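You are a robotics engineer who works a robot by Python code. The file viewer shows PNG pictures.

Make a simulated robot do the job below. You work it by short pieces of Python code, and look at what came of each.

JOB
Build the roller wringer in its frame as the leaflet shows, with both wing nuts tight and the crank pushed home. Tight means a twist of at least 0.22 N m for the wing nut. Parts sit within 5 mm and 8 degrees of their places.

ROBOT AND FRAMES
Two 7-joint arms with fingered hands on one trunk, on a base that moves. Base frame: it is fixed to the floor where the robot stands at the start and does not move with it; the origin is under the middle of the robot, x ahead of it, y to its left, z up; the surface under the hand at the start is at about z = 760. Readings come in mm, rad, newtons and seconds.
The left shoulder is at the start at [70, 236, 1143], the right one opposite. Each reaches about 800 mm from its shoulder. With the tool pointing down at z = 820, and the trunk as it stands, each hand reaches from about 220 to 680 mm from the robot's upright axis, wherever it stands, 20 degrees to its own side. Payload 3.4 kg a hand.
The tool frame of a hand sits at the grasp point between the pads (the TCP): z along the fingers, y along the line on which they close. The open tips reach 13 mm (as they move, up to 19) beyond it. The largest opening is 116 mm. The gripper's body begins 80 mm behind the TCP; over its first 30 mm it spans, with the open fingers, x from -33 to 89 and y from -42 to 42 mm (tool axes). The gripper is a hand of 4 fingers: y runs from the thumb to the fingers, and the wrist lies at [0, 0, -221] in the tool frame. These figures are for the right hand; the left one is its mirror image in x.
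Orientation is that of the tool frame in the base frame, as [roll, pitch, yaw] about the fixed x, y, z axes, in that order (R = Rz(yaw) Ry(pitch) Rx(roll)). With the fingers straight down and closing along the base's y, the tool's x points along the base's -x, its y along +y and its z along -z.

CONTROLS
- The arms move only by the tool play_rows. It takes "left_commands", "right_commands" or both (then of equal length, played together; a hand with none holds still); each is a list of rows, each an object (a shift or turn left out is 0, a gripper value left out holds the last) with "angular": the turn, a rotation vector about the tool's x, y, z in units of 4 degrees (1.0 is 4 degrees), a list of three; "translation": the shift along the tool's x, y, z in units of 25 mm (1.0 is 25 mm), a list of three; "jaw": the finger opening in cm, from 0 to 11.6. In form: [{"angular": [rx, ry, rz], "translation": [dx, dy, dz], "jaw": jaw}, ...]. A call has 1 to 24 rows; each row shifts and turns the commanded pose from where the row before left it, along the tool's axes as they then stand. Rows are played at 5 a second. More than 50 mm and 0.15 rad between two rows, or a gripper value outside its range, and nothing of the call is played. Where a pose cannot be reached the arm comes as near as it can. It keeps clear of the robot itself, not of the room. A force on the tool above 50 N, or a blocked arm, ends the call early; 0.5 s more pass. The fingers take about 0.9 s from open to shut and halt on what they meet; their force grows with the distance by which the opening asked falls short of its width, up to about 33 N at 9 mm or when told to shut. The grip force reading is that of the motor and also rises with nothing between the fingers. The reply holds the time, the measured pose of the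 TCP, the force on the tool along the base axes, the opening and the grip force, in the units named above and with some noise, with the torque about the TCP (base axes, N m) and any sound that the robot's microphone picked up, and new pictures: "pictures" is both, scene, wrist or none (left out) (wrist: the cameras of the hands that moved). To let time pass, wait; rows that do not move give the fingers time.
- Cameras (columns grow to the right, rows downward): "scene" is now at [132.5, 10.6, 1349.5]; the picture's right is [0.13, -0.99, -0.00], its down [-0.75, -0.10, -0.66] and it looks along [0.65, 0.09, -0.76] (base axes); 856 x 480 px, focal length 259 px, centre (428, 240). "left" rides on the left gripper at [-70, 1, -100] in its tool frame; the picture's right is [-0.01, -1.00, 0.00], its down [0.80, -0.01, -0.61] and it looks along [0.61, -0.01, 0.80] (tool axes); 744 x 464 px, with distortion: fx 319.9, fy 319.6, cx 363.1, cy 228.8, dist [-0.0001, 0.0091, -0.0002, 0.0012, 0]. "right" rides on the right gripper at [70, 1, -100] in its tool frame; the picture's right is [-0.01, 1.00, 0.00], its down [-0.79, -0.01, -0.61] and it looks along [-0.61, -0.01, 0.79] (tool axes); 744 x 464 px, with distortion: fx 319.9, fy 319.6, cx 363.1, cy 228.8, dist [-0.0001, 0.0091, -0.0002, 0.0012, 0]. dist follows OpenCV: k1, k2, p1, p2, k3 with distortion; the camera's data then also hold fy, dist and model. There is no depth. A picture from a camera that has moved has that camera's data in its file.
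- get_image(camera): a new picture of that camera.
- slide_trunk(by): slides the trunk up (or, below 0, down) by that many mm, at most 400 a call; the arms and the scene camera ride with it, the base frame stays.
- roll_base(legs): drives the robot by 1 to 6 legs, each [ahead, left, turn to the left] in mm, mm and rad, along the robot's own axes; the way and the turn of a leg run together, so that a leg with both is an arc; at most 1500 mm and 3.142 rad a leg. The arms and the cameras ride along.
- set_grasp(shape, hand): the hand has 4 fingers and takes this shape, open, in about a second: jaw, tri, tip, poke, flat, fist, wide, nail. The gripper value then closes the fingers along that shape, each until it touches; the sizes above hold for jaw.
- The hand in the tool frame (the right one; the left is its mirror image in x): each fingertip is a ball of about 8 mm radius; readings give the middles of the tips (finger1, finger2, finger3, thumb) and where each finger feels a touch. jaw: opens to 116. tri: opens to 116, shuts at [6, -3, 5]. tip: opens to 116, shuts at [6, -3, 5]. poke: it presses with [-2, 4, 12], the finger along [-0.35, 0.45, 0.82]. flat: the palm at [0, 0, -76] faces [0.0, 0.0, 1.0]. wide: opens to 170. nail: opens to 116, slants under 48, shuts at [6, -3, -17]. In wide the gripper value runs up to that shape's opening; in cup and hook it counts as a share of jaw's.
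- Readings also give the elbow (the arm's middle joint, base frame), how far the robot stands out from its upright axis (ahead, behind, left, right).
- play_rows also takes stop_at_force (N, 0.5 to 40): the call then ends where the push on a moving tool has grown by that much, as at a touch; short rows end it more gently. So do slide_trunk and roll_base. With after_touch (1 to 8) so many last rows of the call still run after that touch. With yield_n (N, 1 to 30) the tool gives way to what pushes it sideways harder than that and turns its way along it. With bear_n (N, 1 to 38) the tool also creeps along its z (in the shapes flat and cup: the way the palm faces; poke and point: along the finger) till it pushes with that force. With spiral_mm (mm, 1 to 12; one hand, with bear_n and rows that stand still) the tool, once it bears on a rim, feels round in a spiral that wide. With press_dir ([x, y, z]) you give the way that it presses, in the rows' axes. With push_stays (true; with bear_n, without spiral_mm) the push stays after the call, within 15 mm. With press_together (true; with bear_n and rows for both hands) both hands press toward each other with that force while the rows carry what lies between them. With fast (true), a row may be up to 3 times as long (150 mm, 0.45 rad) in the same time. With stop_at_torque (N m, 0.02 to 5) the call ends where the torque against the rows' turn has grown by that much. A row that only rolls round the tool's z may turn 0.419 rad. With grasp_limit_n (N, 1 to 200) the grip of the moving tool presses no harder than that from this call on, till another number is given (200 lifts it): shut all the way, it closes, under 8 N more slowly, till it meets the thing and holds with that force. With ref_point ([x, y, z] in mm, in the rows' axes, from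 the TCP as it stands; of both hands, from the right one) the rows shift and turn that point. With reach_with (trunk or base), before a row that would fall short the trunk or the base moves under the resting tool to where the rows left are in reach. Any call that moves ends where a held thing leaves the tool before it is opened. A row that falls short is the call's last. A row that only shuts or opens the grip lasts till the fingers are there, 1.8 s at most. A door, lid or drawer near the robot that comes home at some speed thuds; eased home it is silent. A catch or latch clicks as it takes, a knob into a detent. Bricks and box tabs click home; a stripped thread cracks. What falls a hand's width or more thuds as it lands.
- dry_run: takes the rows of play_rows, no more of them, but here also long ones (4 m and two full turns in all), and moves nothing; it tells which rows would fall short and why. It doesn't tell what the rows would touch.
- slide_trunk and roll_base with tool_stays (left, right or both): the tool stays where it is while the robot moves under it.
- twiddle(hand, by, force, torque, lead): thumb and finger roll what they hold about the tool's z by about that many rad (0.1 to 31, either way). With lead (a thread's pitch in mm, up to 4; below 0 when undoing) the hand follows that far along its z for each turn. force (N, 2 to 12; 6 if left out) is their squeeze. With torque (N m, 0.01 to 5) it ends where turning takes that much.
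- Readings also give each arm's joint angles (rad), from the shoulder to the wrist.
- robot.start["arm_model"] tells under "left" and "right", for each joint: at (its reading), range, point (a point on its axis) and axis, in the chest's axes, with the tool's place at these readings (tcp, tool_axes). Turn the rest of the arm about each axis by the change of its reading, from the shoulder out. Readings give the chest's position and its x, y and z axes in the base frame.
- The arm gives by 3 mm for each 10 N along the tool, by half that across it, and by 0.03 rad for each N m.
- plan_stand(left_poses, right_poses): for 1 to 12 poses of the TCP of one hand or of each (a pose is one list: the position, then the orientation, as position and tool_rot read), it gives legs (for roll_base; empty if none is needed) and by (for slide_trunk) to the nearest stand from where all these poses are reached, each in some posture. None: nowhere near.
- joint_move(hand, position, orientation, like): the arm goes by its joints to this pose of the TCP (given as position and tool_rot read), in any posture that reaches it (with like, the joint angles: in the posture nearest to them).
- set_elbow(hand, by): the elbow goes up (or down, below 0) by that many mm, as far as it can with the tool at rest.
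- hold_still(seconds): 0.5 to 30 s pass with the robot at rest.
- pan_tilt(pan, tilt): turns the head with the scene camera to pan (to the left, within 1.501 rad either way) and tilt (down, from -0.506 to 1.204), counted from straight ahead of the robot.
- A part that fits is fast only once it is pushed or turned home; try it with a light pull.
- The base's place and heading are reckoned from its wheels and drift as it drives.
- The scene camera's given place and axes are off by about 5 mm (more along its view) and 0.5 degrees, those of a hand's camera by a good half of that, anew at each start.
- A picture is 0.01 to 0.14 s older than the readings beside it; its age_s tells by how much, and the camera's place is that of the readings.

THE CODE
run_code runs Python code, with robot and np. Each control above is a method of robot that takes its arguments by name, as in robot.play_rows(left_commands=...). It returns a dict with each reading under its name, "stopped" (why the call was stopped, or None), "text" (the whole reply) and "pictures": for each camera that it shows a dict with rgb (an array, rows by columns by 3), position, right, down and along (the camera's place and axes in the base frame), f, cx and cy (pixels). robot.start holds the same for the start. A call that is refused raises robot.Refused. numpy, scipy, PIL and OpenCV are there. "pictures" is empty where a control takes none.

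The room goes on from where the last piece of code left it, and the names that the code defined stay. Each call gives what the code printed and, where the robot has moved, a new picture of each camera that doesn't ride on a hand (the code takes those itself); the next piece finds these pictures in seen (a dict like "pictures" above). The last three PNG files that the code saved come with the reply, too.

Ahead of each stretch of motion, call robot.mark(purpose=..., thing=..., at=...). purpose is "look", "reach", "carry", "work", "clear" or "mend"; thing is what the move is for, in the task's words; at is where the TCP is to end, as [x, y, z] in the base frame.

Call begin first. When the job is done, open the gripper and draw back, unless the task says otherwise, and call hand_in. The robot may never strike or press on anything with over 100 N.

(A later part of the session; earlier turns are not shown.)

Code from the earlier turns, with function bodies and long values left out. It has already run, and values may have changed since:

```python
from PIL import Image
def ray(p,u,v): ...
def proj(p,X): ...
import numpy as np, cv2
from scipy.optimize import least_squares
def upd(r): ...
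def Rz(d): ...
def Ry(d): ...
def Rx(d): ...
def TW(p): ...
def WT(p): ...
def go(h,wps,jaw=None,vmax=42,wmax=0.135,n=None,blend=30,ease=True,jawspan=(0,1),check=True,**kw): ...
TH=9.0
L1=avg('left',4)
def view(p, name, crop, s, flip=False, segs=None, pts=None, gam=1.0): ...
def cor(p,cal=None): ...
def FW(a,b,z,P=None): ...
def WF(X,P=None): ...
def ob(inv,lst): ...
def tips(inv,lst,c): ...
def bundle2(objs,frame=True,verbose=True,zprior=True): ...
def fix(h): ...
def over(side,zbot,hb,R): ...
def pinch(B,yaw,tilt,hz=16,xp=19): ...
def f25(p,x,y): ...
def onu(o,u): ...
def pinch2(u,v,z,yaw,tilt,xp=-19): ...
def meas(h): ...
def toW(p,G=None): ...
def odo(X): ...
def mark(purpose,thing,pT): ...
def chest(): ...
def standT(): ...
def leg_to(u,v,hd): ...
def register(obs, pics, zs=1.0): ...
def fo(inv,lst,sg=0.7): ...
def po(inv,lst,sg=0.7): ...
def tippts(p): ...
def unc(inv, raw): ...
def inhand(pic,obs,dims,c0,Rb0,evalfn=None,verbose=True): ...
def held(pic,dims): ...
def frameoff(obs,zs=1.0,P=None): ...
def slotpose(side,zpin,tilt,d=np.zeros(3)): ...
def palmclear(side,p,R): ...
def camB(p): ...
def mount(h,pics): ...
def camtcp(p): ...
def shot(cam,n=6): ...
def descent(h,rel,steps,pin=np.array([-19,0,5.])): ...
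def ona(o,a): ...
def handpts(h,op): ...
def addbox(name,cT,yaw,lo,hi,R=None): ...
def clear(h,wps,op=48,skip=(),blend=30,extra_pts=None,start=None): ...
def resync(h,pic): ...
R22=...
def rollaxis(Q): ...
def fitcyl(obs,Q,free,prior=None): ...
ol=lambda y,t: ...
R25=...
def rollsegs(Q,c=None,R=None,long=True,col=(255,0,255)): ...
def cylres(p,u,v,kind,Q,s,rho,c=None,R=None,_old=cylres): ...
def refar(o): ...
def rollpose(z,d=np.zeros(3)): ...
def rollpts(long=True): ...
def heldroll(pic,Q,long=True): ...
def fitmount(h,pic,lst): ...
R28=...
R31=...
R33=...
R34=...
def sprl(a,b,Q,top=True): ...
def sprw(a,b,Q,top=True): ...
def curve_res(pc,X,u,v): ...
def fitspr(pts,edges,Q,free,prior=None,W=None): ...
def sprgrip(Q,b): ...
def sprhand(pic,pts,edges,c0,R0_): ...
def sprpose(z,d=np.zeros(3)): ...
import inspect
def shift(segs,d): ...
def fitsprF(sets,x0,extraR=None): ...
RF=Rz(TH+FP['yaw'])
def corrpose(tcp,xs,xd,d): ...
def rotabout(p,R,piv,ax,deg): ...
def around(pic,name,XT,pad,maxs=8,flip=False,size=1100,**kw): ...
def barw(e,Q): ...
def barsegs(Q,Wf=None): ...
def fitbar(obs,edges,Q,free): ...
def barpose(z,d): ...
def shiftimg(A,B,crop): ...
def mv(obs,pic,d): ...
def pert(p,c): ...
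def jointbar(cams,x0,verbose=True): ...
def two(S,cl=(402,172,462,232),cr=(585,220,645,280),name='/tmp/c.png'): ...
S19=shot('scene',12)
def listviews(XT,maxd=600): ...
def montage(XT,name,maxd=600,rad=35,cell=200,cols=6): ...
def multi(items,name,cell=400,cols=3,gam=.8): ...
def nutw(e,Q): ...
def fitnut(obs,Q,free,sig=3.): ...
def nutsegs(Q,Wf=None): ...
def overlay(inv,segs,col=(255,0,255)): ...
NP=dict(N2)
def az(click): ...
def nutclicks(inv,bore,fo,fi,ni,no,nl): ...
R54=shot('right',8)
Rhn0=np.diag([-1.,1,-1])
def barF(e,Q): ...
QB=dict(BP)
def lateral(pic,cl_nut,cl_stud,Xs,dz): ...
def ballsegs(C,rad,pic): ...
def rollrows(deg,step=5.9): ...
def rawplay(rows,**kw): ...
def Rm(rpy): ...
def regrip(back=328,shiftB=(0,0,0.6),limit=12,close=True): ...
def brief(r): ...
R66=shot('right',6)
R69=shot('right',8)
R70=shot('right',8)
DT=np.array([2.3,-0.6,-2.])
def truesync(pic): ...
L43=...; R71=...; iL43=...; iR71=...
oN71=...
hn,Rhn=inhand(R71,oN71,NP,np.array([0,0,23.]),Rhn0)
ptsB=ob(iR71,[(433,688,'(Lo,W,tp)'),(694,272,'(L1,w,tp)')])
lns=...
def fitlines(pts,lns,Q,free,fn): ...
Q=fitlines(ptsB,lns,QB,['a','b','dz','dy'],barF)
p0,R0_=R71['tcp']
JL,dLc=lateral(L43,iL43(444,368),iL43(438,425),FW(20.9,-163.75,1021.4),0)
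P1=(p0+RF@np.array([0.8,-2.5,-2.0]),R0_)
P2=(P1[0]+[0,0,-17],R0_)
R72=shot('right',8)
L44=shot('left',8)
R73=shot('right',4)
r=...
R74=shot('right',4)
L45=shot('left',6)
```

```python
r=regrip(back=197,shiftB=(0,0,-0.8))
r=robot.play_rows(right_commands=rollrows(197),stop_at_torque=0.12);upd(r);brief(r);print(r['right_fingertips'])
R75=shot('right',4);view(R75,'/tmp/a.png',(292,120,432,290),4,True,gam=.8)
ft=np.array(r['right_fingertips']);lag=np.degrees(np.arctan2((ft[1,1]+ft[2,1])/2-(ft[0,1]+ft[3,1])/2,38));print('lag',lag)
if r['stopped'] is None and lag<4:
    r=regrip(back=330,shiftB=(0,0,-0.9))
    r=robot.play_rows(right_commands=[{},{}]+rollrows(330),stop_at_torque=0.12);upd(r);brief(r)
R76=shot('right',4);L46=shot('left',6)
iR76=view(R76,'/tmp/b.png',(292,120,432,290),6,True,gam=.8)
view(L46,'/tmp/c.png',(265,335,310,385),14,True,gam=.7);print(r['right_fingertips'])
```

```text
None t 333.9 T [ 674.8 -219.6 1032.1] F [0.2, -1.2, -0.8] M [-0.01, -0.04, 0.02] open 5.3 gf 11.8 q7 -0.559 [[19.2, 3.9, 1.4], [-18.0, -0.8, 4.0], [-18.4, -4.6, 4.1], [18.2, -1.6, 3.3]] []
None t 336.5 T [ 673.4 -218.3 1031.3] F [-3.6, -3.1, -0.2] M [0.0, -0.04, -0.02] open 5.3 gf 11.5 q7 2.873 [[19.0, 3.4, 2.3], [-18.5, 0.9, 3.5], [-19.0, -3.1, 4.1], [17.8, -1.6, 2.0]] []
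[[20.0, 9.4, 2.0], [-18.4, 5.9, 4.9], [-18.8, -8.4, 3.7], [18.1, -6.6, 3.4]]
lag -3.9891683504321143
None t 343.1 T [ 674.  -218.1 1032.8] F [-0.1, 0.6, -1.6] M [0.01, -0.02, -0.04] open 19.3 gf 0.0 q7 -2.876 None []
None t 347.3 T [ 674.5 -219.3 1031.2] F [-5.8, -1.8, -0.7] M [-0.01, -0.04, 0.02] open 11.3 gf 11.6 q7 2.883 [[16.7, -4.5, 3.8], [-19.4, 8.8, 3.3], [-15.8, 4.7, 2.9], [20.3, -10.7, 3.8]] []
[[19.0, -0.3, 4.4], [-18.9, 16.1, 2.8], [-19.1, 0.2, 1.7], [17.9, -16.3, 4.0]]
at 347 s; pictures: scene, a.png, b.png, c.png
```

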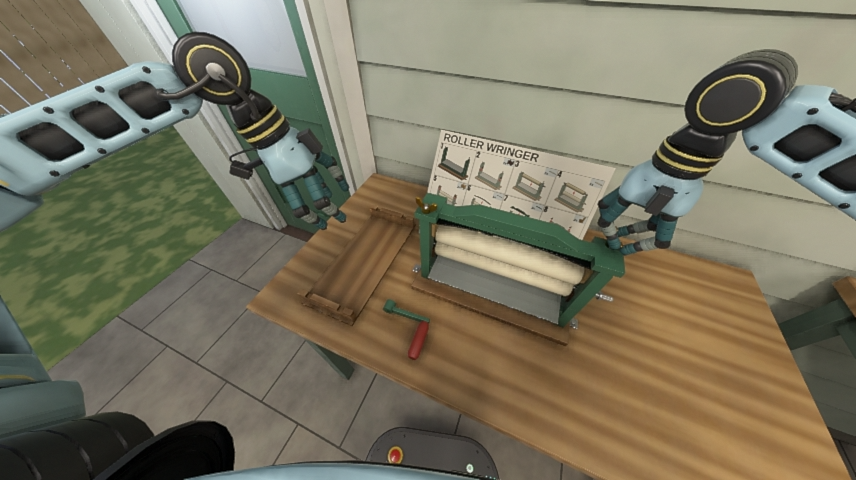

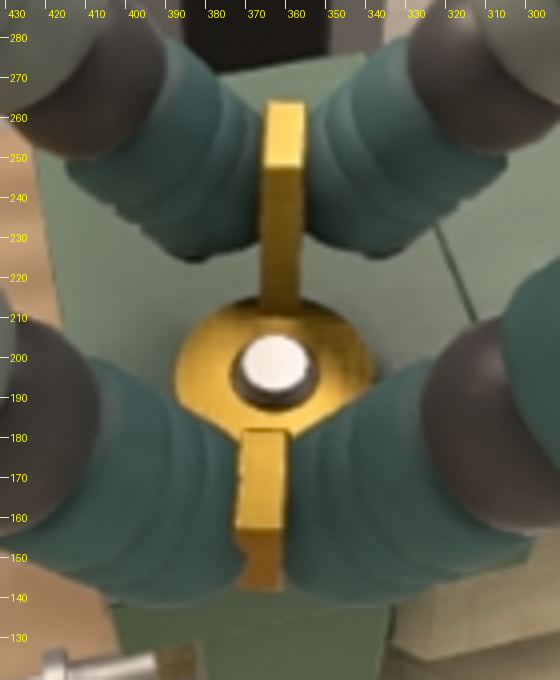

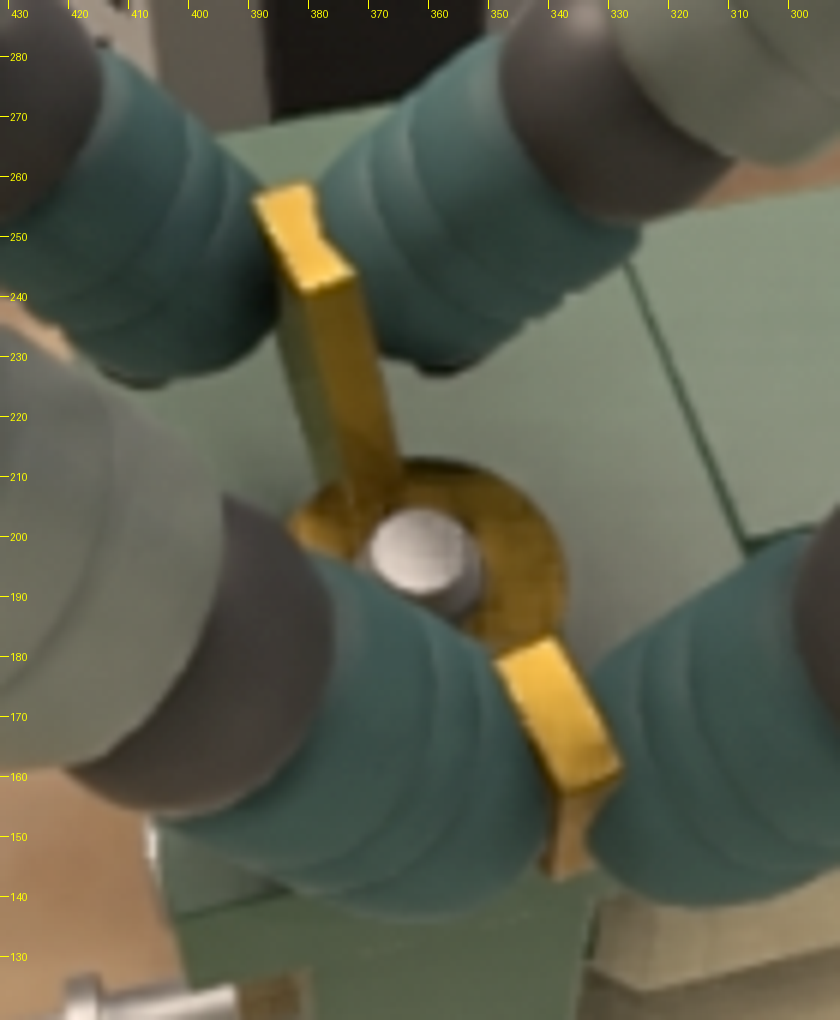

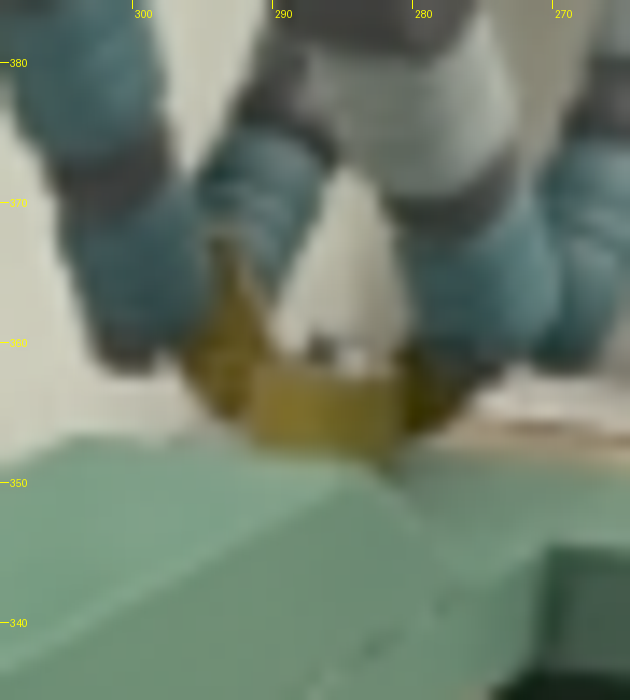

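```python
r=regrip(back=202,shiftB=(-0.7,-0.2,-1.2))
r=robot.play_rows(right_commands=rollrows(202,step=4.5),stop_at_torque=0.12);upd(r);brief(r);print(r['right_fingertips'])
R77=shot('right',4);view(R77,'/tmp/a.png',(292,120,432,290),4,True,gam=.8)
ft=np.array(r['right_fingertips']);lag=np.degrees(np.arctan2((ft[1,1]+ft[2,1])/2-(ft[0,1]+ft[3,1])/2,38));print('lag',lag)
if r['stopped'] is None and abs(lag)<8:
    r=regrip(back=180+lag,shiftB=(0,0,-0.7))
    r=robot.play_rows(right_commands=rollrows(180+lag,step=4.0),stop_at_torque=0.12);upd(r);brief(r)
R78=shot('right',4);L47=shot('left',6)
iR78=view(R78,'/tmp/b.png',(292,120,432,290),6,True,gam=.8)
view(L47,'/tmp/c.png',(265,335,310,385),14,True,gam=.7);print(r['right_fingertips'])
```

```text
None t 353.7 T [ 675.1 -216.4 1032.1] F [-1.6, 2.6, -0.5] M [0.0, -0.01, -0.01] open 3.4 gf 11.7 q7 -0.639 [[18.5, 1.5, 4.1], [-17.9, -1.5, 3.3], [-19.2, -5.5, 2.4], [18.0, -3.0, 3.5]] []
None t 356.9 T [ 673.4 -221.  1029. ] F [-1.0, -5.0, -0.7] M [-0.04, 0.0, 0.06] open 3.4 gf 11.7 q7 2.88 [[19.5, 1.3, 5.1], [-18.5, -0.4, 4.1], [-18.8, -4.9, 3.4], [18.0, -3.8, 4.3]] []
[[18.9, 5.6, 4.6], [-19.0, 4.6, 4.0], [-18.7, -11.0, 2.5], [19.2, -8.3, 4.3]]
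lag -2.7871991532521614
None t 363.5 T [ 675.1 -218.9 1029.9] F [-0.2, -2.9, -0.9] M [0.0, 0.0, 0.0] open 3.2 gf 12.0 q7 -0.206 [[19.3, 2.6, 4.1], [-19.1, 2.2, 2.1], [-18.7, -1.2, 2.9], [18.9, -2.3, 3.6]] []
stopped in row 9 (right hand): the torque grew by the amount asked; the commanded pose is now the measured one t 365.6 T [ 674.8 -218.3 1029.9] F [0.5, -1.0, 1.8] M [-0.05, -0.02, -0.15] open 3.0 gf 11.7 q7 1.4 [[19.2, 3.0, 3.3], [-17.4, 1.9, 1.9], [-19.3, -2.6, 3.9], [17.9, -0.9, 3.6]] ['stopped in row 9 (right hand): the torque grew by the amount asked; the commanded pose is now the measured one']
[[19.6, 8.0, 3.7], [-19.3, 8.3, 2.5], [-18.5, -7.6, 3.7], [19.1, -7.2, 4.0]]
at 366 s; pictures: scene, a.png, b.png, c.png
```

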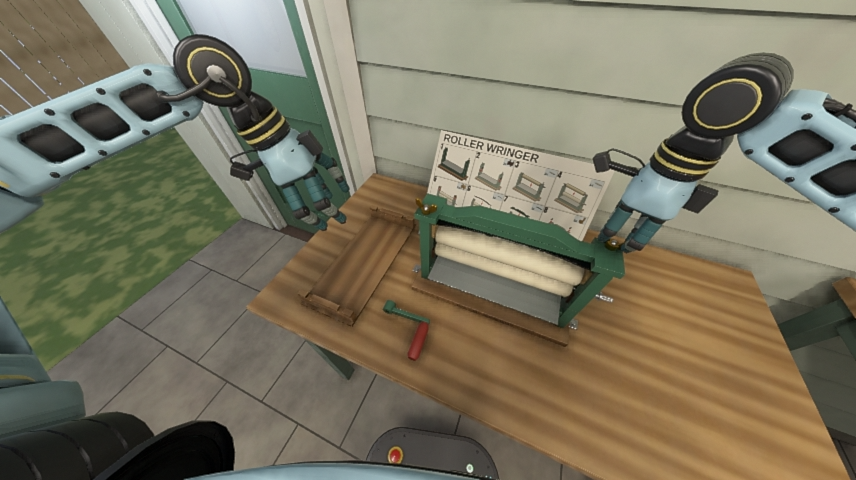

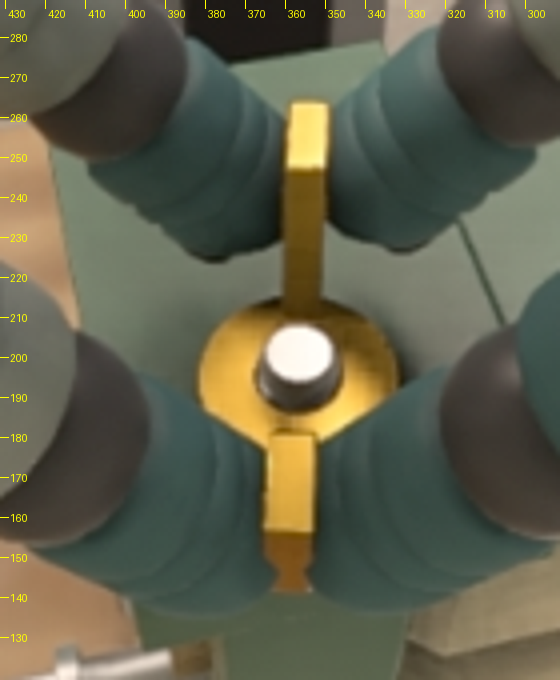

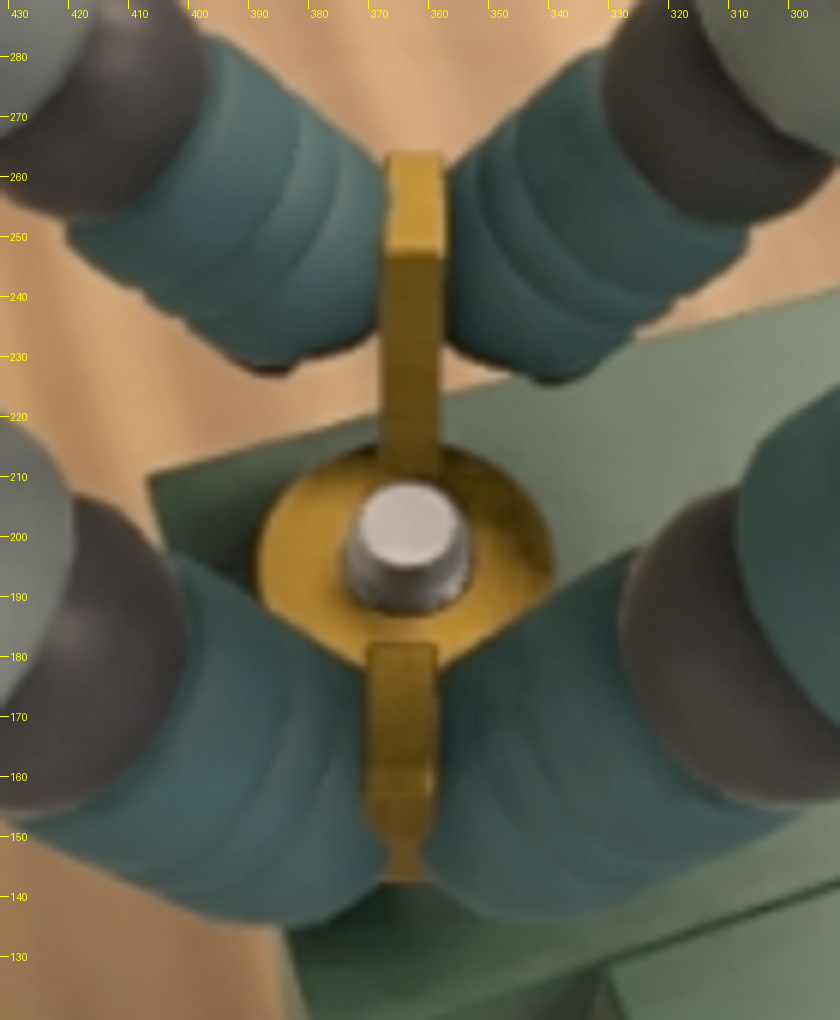

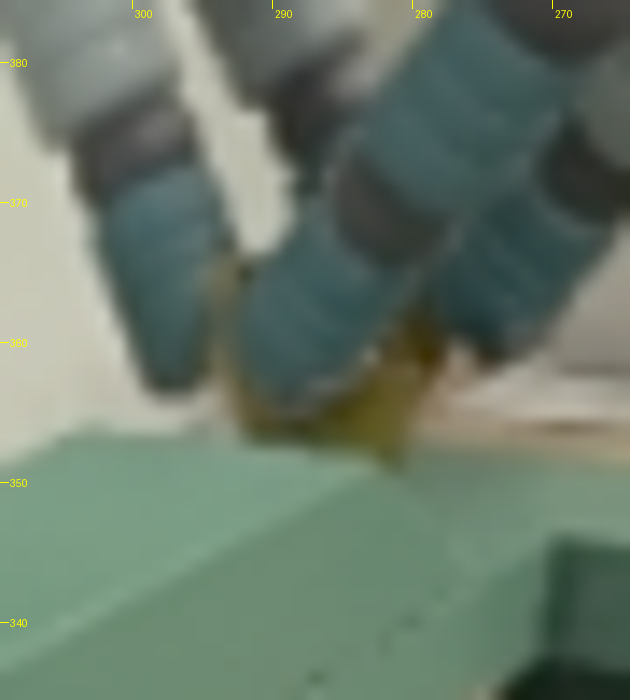

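```python
r=robot.play_rows(right_commands=[{'angular':[0,0,0.42],'jaw':0} for _ in range(5)]+[{},{},{}],stop_at_torque=0.62,grasp_limit_n=22);upd(r);brief(r)
R79=shot('right',6)
iR79=view(R79,'/tmp/b.png',(292,120,432,290),6,True,gam=.8);print(r['right_fingertips'])
```

```text
None t 368.3 T [ 673.7 -218.1 1028.9] F [0.6, 0.0, 2.2] M [0.0, 0.06, 0.37] open 3.1 gf 22.0 q7 1.529 [[18.9, 0.9, 3.0], [-19.5, 4.1, 2.3], [-18.1, 0.4, 1.9], [19.1, -2.4, 3.8]] []
[[18.6, 5.6, 2.8], [-18.8, 9.4, 1.9], [-19.1, -5.4, 2.2], [18.2, -7.1, 4.1]]
at 368 s; pictures: scene, b.png
```

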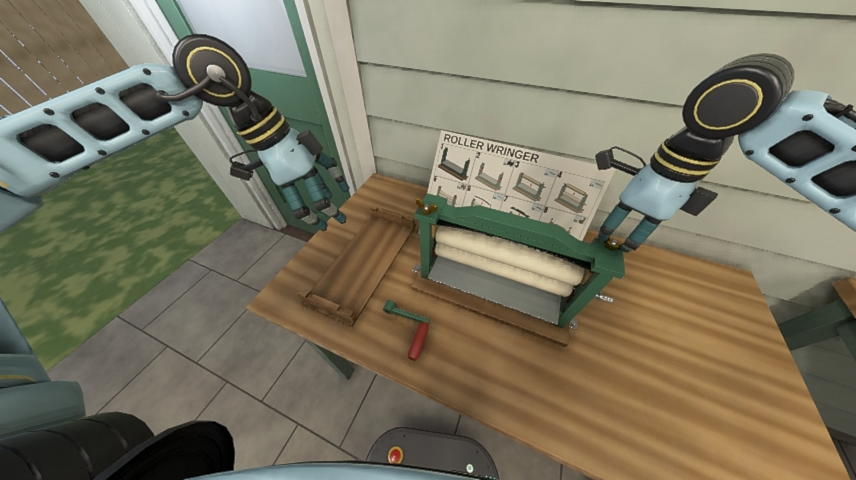

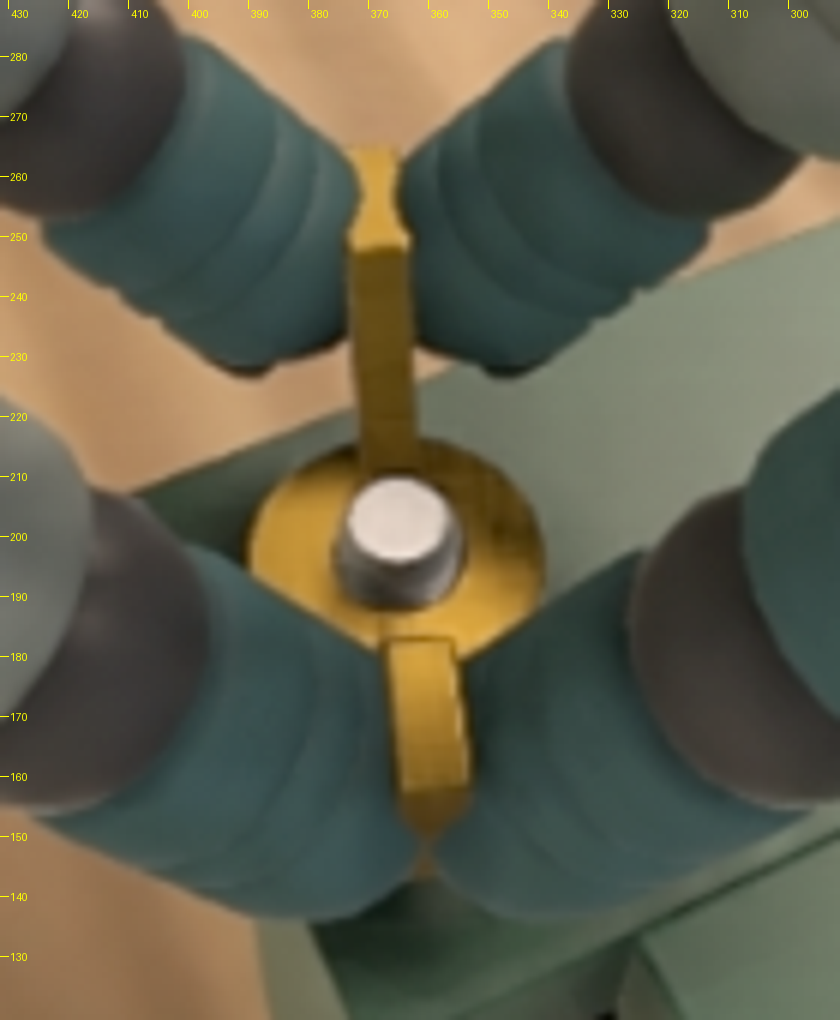

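```python
S22=shot('scene',12)
montage([490,115,775],'/tmp/a.png',800,rad=85,cell=200,cols=6)
```

```text
at 368 s; pictures: none, as the robot has not moved
```

View /tmp/a.png

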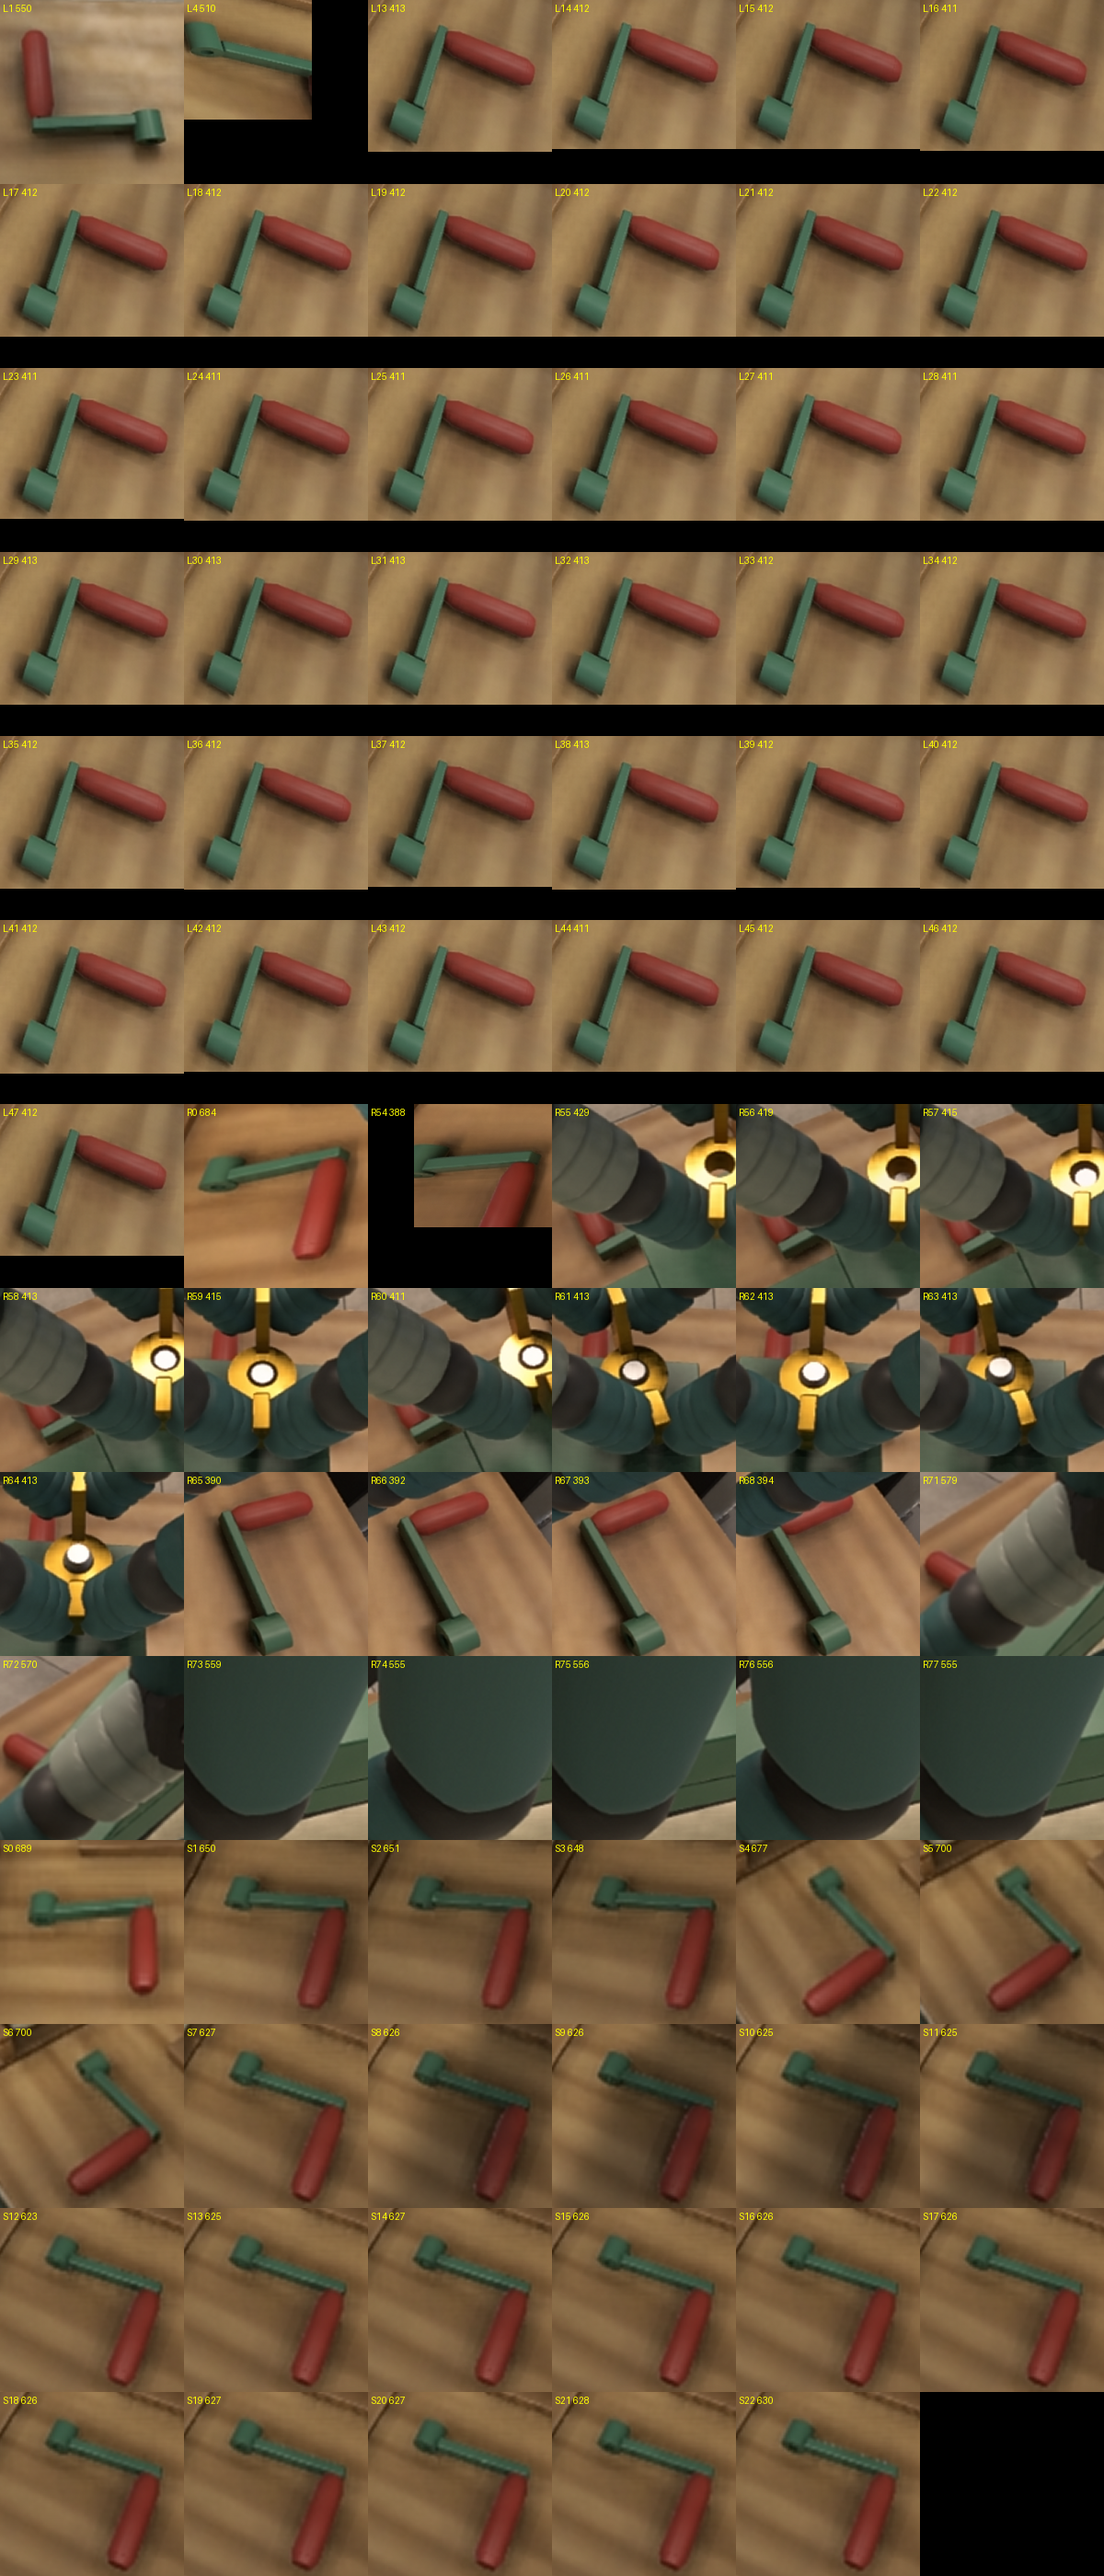

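```python
cc=[495,120,775]
iC=multi([(L47,cc,80),(R66,cc,85),(L1,cc,85),(S22,cc,85)],'/tmp/a.png',cell=600,cols=2)
montage([800,-60,830],'/tmp/b.png',480,rad=130,cell=300,cols=4)
Image.open('/tmp/b.png').save('/tmp/b.png')
```

```text
at 368 s; pictures: a.png
```

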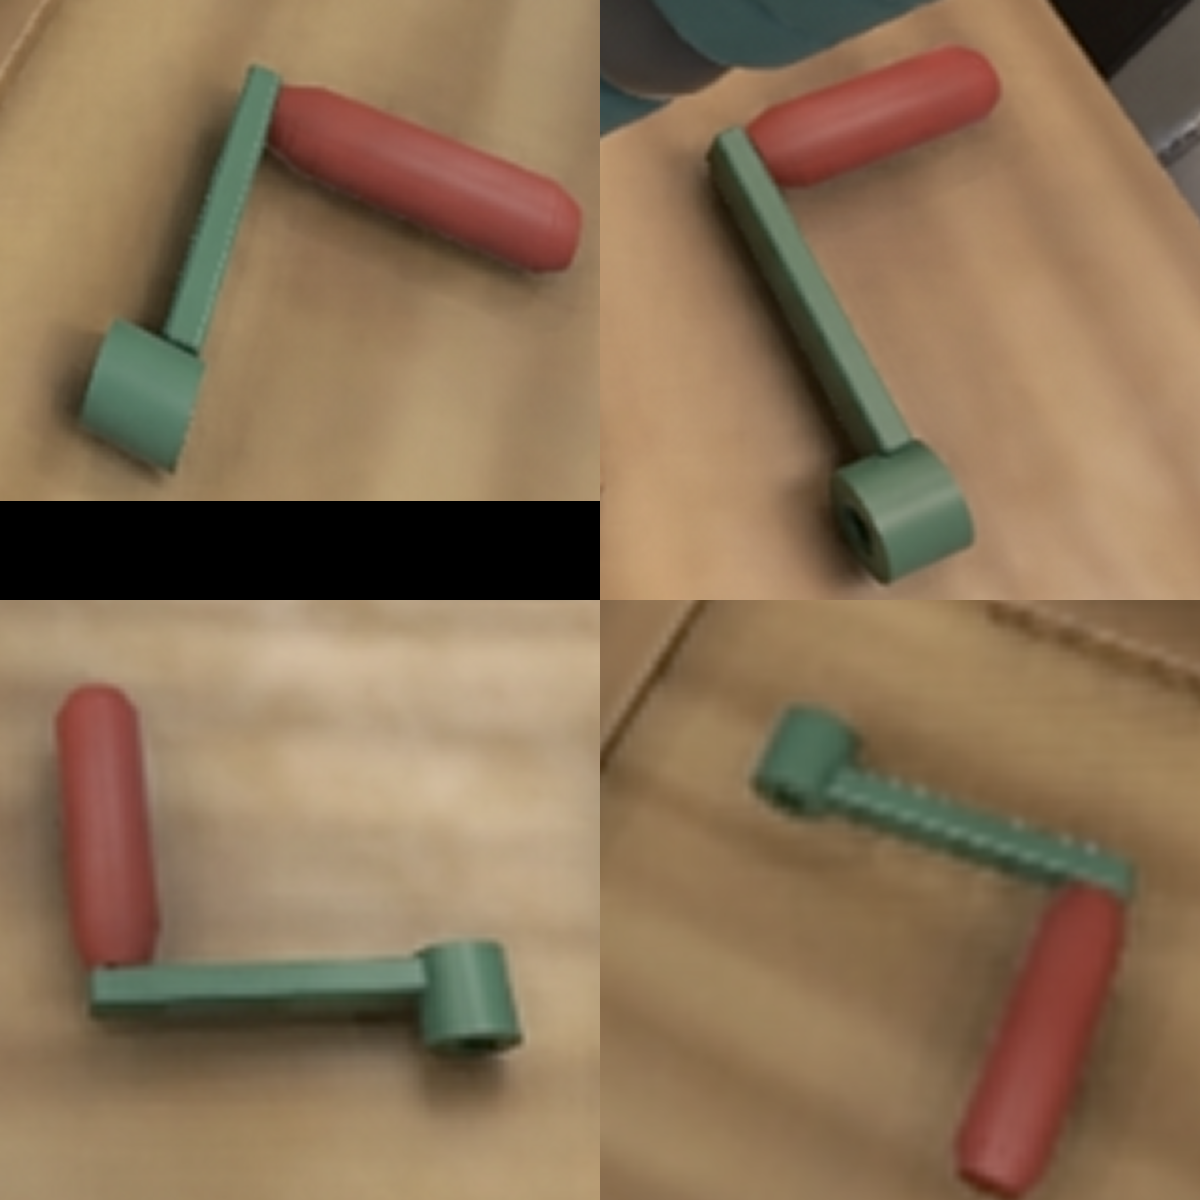

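```python
CP=dict(u=520,v=170,z=774.5,yaw=0,pit=0,rol=0,Lh=23,Rh=12.5,t=8,r0=11,r1=104,n0=9,n1=7,Rr=97,Rg=12,Lg=80,xo=0)
def crR(Q): return Rz(TH+Q['yaw'])@Ry(Q['pit'])@Rx(Q['rol'])
def crw(e,Q): return TW([Q['u'],Q['v'],Q['z']])+crR(Q)@np.array(eval(e,{},dict(Q)) if isinstance(e,str) else e,float)
def rayd(pc,u,v):
    rr=ray(pc,u,v);d=np.array(rr[1] if len(rr)==2 else rr);return pc['position'],d/np.linalg.norm(d)
def silres(pc,u,v,A,ax,Rad,dpos=0):
    o_x,d=rayd(pc,u,v);n_=np.cross(d,ax);n_/=np.linalg.norm(n_);dist=abs((A+dpos-o_x)@n_);return (dist-Rad)*pc['f']/max(50,(A-o_x)@pc['along'])
ptsC=ob(iC,[(166,331,'(t,-r0,n0)'),(197,345,'(0,-r0,n0)'),(252,65,'(t,-r1,n1)'),(279,74,'(0,-r1,n1)'),
(720,135,'(t,-r1,n1)'),(742,127,'(0,-r1,n1)'),(887,452,'(t,-r0,n0)'),(912,442,'(0,-r0,n0)'),(858,527,'(Lh,0,0)'),(708,160,'(t,-r1,-n1)'),
(93,967,'(0,-r1,n1)'),(91,997,'(t,-r1,n1)'),(93,1017,'(t,-r1,-n1)'),(423,957,'(0,-r0,n0)'),(425,987,'(t,-r0,n0)'),(473,1045,'(Lh,0,0)'),(786,794,'(xo,0,0)'),(992,1183,'(-Lg,-Rr,0)')])
silC=ob(iC,[(x,y,'h') for x,y in [(85,420),(172,472),(119,321),(160,340),(842,467),(875,455),(892,582),(971,546),(419,990),(426,1035),(502,948),(520,1038)]]+[(x,y,'g') for x,y in [(330,90),(550,181),(300,176),(536,271),(778,106),(950,46),(808,185),(980,120),(56,728),(74,932),(137,723),(159,922),(1046,918),(958,1140),(1125,945),(1046,1165)]])
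def fitcr(pts,sil,Q,free,sig=2.5,W=crw,Rf=crR,prior=None):
    pics=[];[pics.append(o_x[0]) for o_x in pts+sil if not any(o_x[0] is q for q in pics)]
    ix=lambda p:[p is q for q in pics].index(True);pcs=[cor(q) for q in pics]
    def f(x):
        P=dict(Q);P.update(zip(free,x));d=x[len(free):].reshape(-1,3);r=[]
        for p,u,v,e in pts: i=ix(p);r+=list(proj(pcs[i],W(e,P)+d[i])[0]-[u,v])
        for p,u,v,e in sil:
            i=ix(p);r.append(silres(pcs[i],u,v,W('(Lh/2,0,0)' if e=='h' else '(-Lg/2,-Rr,0)',P),Rf(P)[:,0],P['Rh'] if e=='h' else P['Rg'],d[i]))
        for k,(m_,s_) in (prior or {}).items(): r.append((P[k]-m_)/s_*.4)
        return np.r_[r,d.ravel()/sig*.4]
    s=least_squares(f,np.r_[[Q[k] for k in free],np.zeros(3*len(pics))],loss='soft_l1',f_scale=.7);P=dict(Q);P.update(zip(free,[float(x) for x in s.x]))
    print({k:round(P[k],2) for k in free},'rms',np.sqrt((s.fun**2).mean()).round(2),'max',np.abs(s.fun).max().round(1));fitcr.d=s.x[len(free):].reshape(-1,3);fitcr.res=s.fun;return P
CP=fitcr(ptsC,silC,CP,list(CP));print(fitcr.d)
def crsegs(Q,W=crw):
    g=Q;out=[];T_=np.linspace(0,2*np.pi,17)
    def circ(x,y0,rad): P_=[W((x,y0+rad*np.cos(a),rad*np.sin(a)),g) for a in T_];return list(zip(P_[:-1],P_[1:]))
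    out+=circ(g['xo'],0,g['Rh'])+circ(g['Lh'],0,g['Rh'])+circ(g['Lh'],0,5.7)+circ(-10,-g['Rr'],g['Rg'])+circ(-g['Lg']+7,-g['Rr'],g['Rg'])+circ(-g['Lg'],-g['Rr'],g['Rg']-3.5)
    for x in (0,g['t']):
        c_=[W((x,-g['r0'],g['n0']),g),W((x,-g['r1'],g['n1']),g),W((x,-g['r1'],-g['n1']),g),W((x,-g['r0'],-g['n0']),g)];out+=[(c_[i],c_[i+1]) for i in range(3)]
    return out
iC=multi([(L47,cc,80),(R66,cc,85),(L1,cc,85),(S22,cc,85)],'/tmp/a.png',cell=600,cols=2);overlay(iC,crsegs(CP))
```

```text
{'u': 513.5, 'v': 163.28, 'z': 775.56, 'yaw': 2.61, 'pit': 0.33, 'rol': 0.49, 'Lh': 20.93, 'Rh': 12.52, 't': 7.73, 'r0': 12.02, 'r1': 102.29, 'n0': 8.7, 'n1': 9.31, 'Rr': 94.95, 'Rg': 12.15, 'Lg': 82.55, 'xo': -3.02} rms 0.31 max 1.1
[[ 0.59 -0.77 -0.84]
 [ 0.11  2.44  0.89]
 [-0.84 -0.85 -0.88]
 [ 0.07 -0.36  1.05]]
at 368 s; pictures: a.png
```

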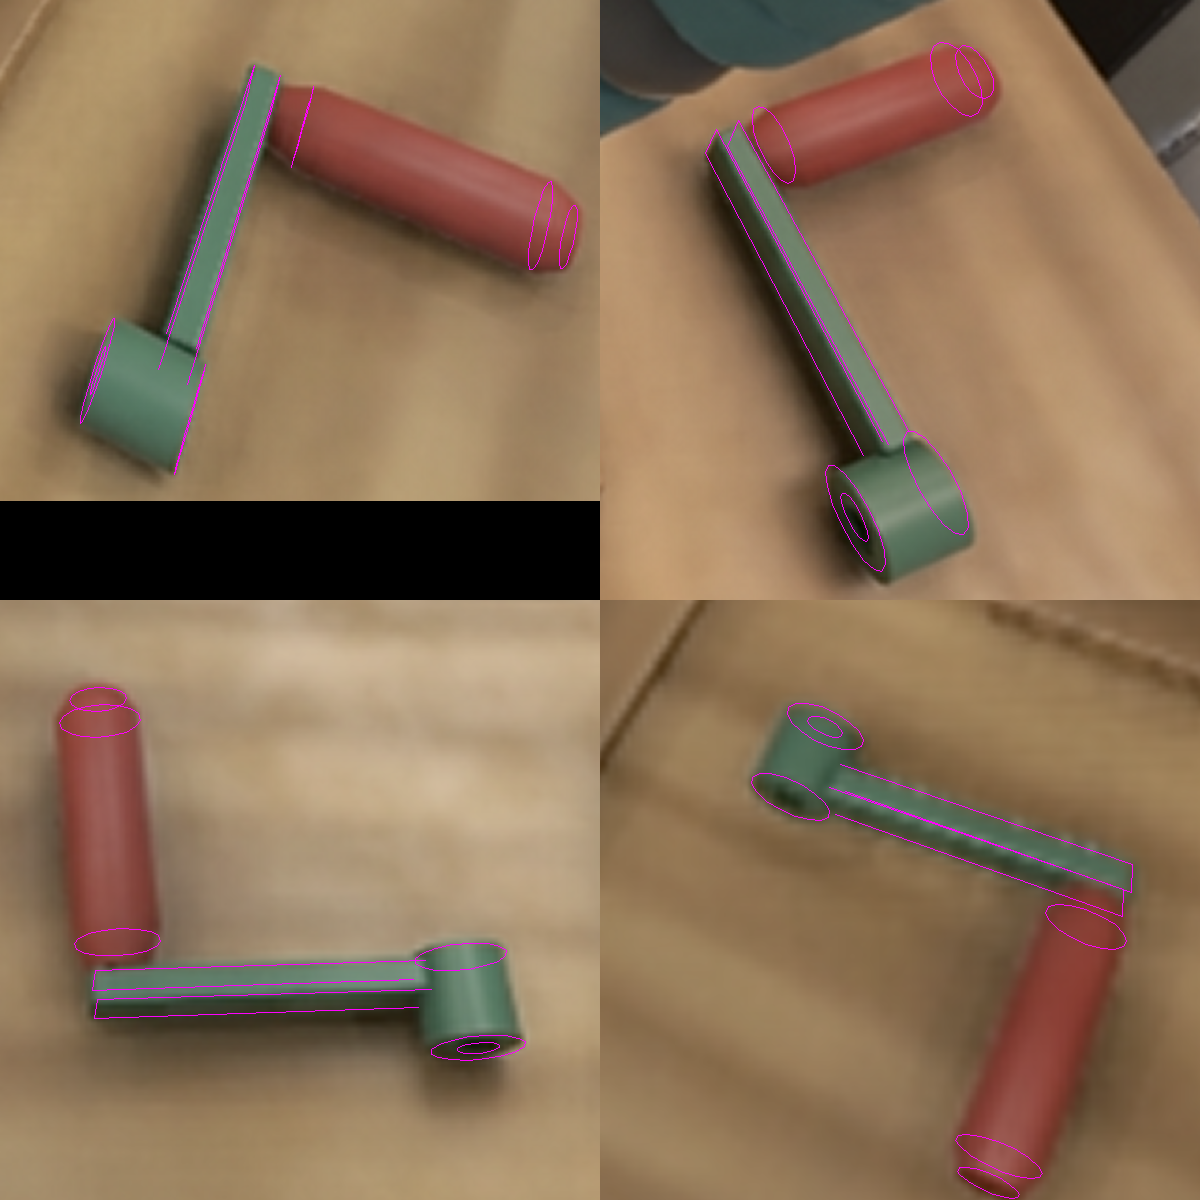

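```python
sp=list(WT(FW(0,-203,891.5)))
print([v[0] for v in listviews(sp,420)])
iSp=multi([(R71,sp,30),(R73,sp,30),(R77,sp,30),(R79,sp,30),(R69,sp,30),(S22,sp,30)],'/tmp/a.png',cell=400,cols=3)
```

```text
['L2', 'L7', 'L8', 'L11', 'L12', 'R14', 'R21', 'R22', 'R25', 'R26', 'R27', 'R28', 'R31', 'R33', 'R34', 'R38', 'R39', 'R40', 'R41', 'R42', 'R43', 'R47', 'R48', 'R49', 'R50', 'R51', 'R54', 'R71', 'R72', 'R73', 'R74', 'R75', 'R76', 'R77', 'R78', 'R79']
at 368 s; pictures: a.png
```

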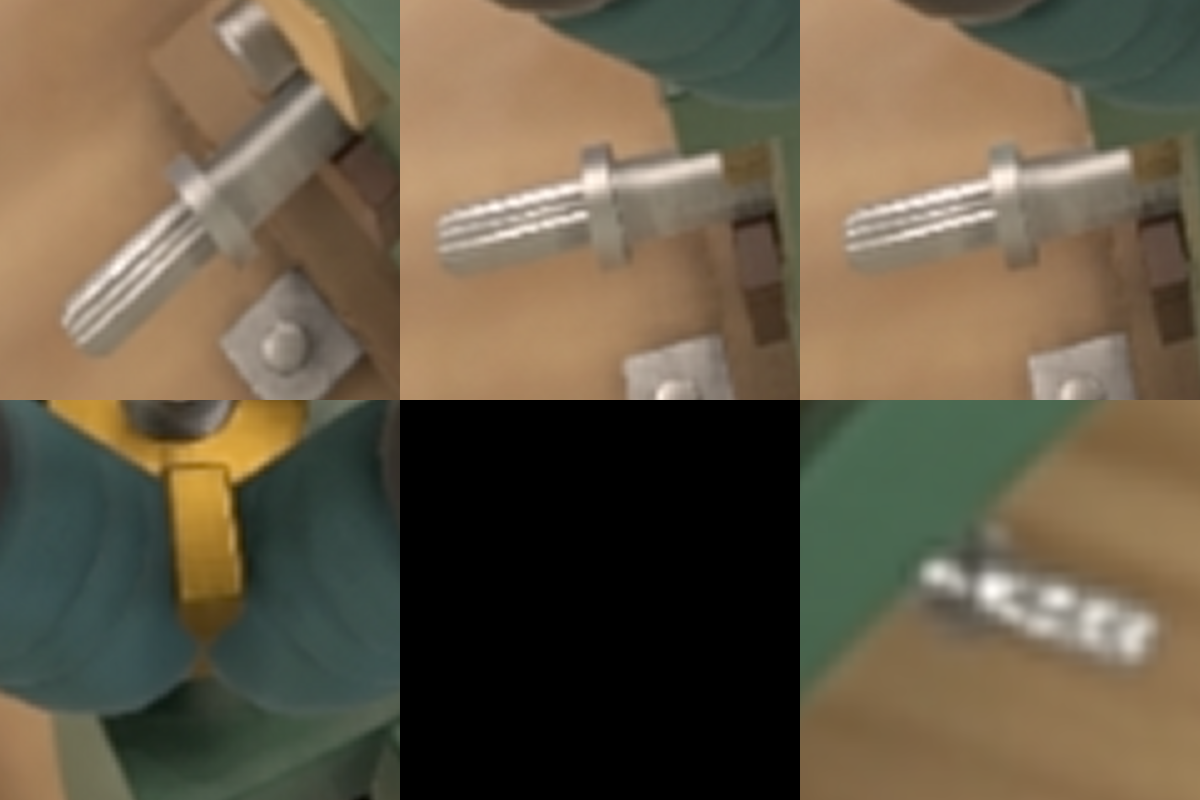

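```python
def tru(pic):
    if pic['cam']!='right': return pic
    q=dict(pic);d=pic['tcp'][1]@DT;q['position']=pic['position']-d;q['tcp']=(pic['tcp'][0]-d,pic['tcp'][1]);return q
iSp2=multi([(R22,sp,35),(R25,sp,35),(R28,sp,35),(R31,sp,35),(R33,sp,35),(R34,sp,35),(R54,sp,35),(R70,sp,35),(R72,sp,35)],'/tmp/b.png',cell=400,cols=3)
```

```text
at 368 s; pictures: b.png
```

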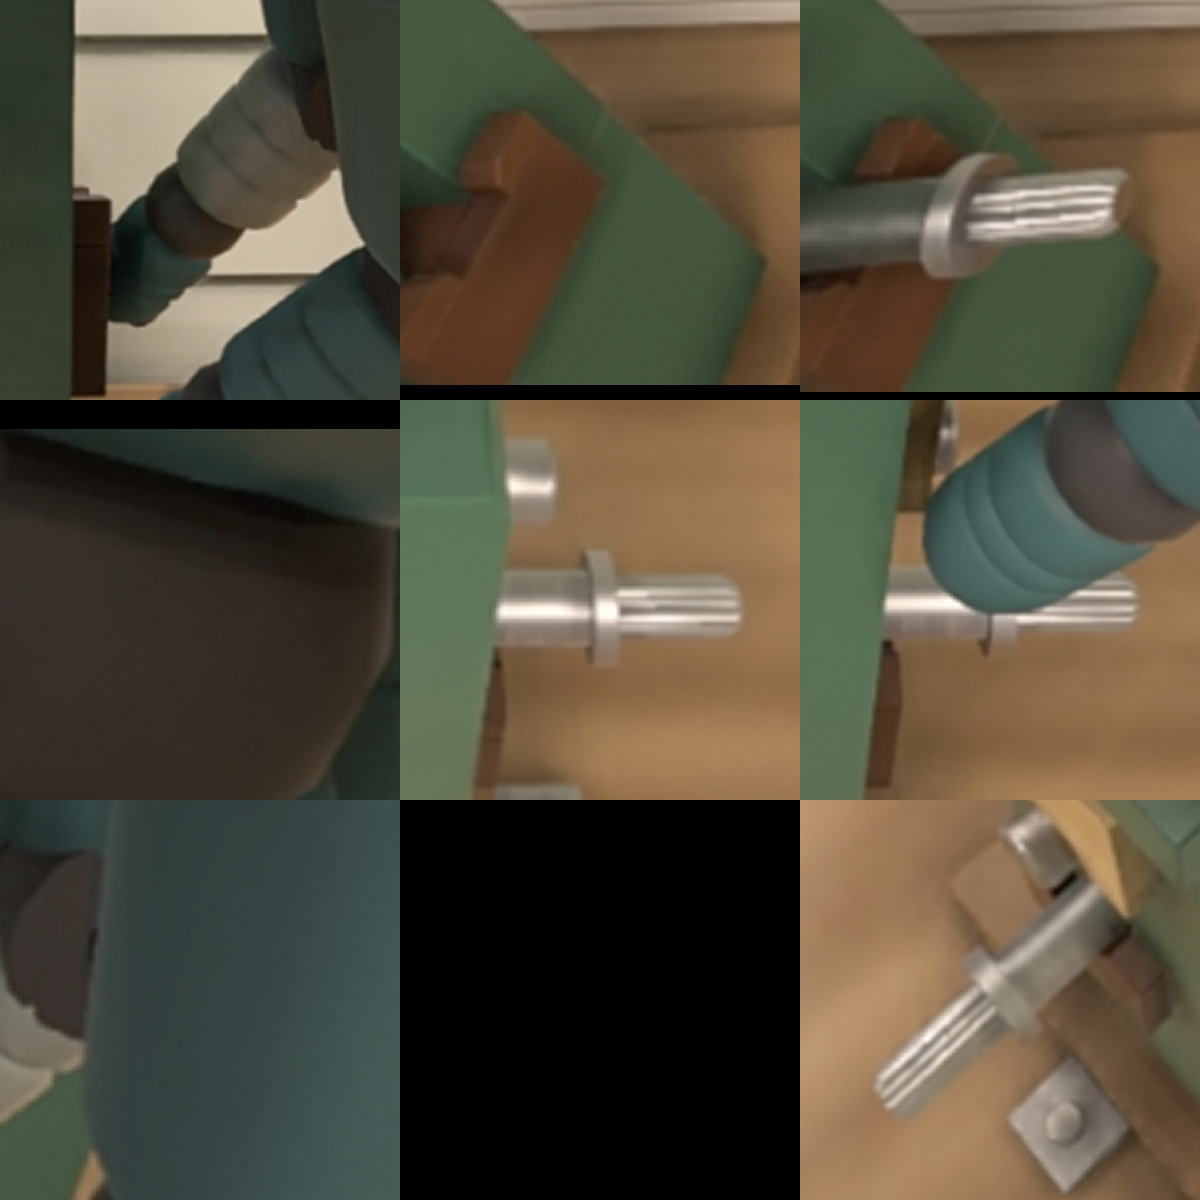

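```python
def tri(clicks):
    A=np.zeros((3,3));b=np.zeros(3);L_=[]
    for p,u,v in clicks:
        o_x,d=rayd(cor(tru(p)),u,v);M=np.eye(3)-np.outer(d,d);A+=M;b+=M@o_x;L_.append((M,o_x))
    X=np.linalg.solve(A,b);print('frame',WF(X),'T',WT(X),'miss',[np.round(RF.T@(M@(o_x-X)),1).tolist() for M,o_x in L_]);return X
tipX=tri([iSp(78,338),iSp(439,246),iSp(845,241),iSp2(741,606),iSp2(1138,605),iSp2(889,1102),iSp2(1123,201),iSp(1150,640)])
colX=tri([iSp(203,216),iSp(591,209),iSp(999,207),iSp2(612,608),iSp2(993,1000),iSp2(978,215)])
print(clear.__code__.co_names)
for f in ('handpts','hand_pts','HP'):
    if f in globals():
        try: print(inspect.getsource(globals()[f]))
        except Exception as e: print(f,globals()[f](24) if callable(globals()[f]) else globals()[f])
```

```text
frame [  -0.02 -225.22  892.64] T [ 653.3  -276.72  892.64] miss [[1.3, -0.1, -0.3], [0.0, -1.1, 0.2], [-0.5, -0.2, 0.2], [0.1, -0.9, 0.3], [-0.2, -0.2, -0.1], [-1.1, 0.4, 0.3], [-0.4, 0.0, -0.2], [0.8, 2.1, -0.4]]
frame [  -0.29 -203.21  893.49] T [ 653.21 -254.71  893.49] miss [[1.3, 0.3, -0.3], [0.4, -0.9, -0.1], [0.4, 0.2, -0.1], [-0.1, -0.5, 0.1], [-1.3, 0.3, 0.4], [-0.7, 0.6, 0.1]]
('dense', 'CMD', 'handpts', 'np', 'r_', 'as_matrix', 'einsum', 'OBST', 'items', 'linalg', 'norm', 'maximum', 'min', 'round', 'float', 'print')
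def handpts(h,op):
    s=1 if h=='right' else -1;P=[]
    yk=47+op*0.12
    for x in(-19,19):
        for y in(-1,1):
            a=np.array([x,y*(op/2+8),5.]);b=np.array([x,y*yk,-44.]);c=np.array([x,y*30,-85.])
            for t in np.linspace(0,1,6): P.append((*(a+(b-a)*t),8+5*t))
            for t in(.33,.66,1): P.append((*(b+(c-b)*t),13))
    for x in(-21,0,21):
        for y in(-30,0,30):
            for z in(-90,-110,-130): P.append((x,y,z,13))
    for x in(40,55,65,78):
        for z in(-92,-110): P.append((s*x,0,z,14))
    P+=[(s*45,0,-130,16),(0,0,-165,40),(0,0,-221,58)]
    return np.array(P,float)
at 368 s; pictures: none, as the robot has not moved
```

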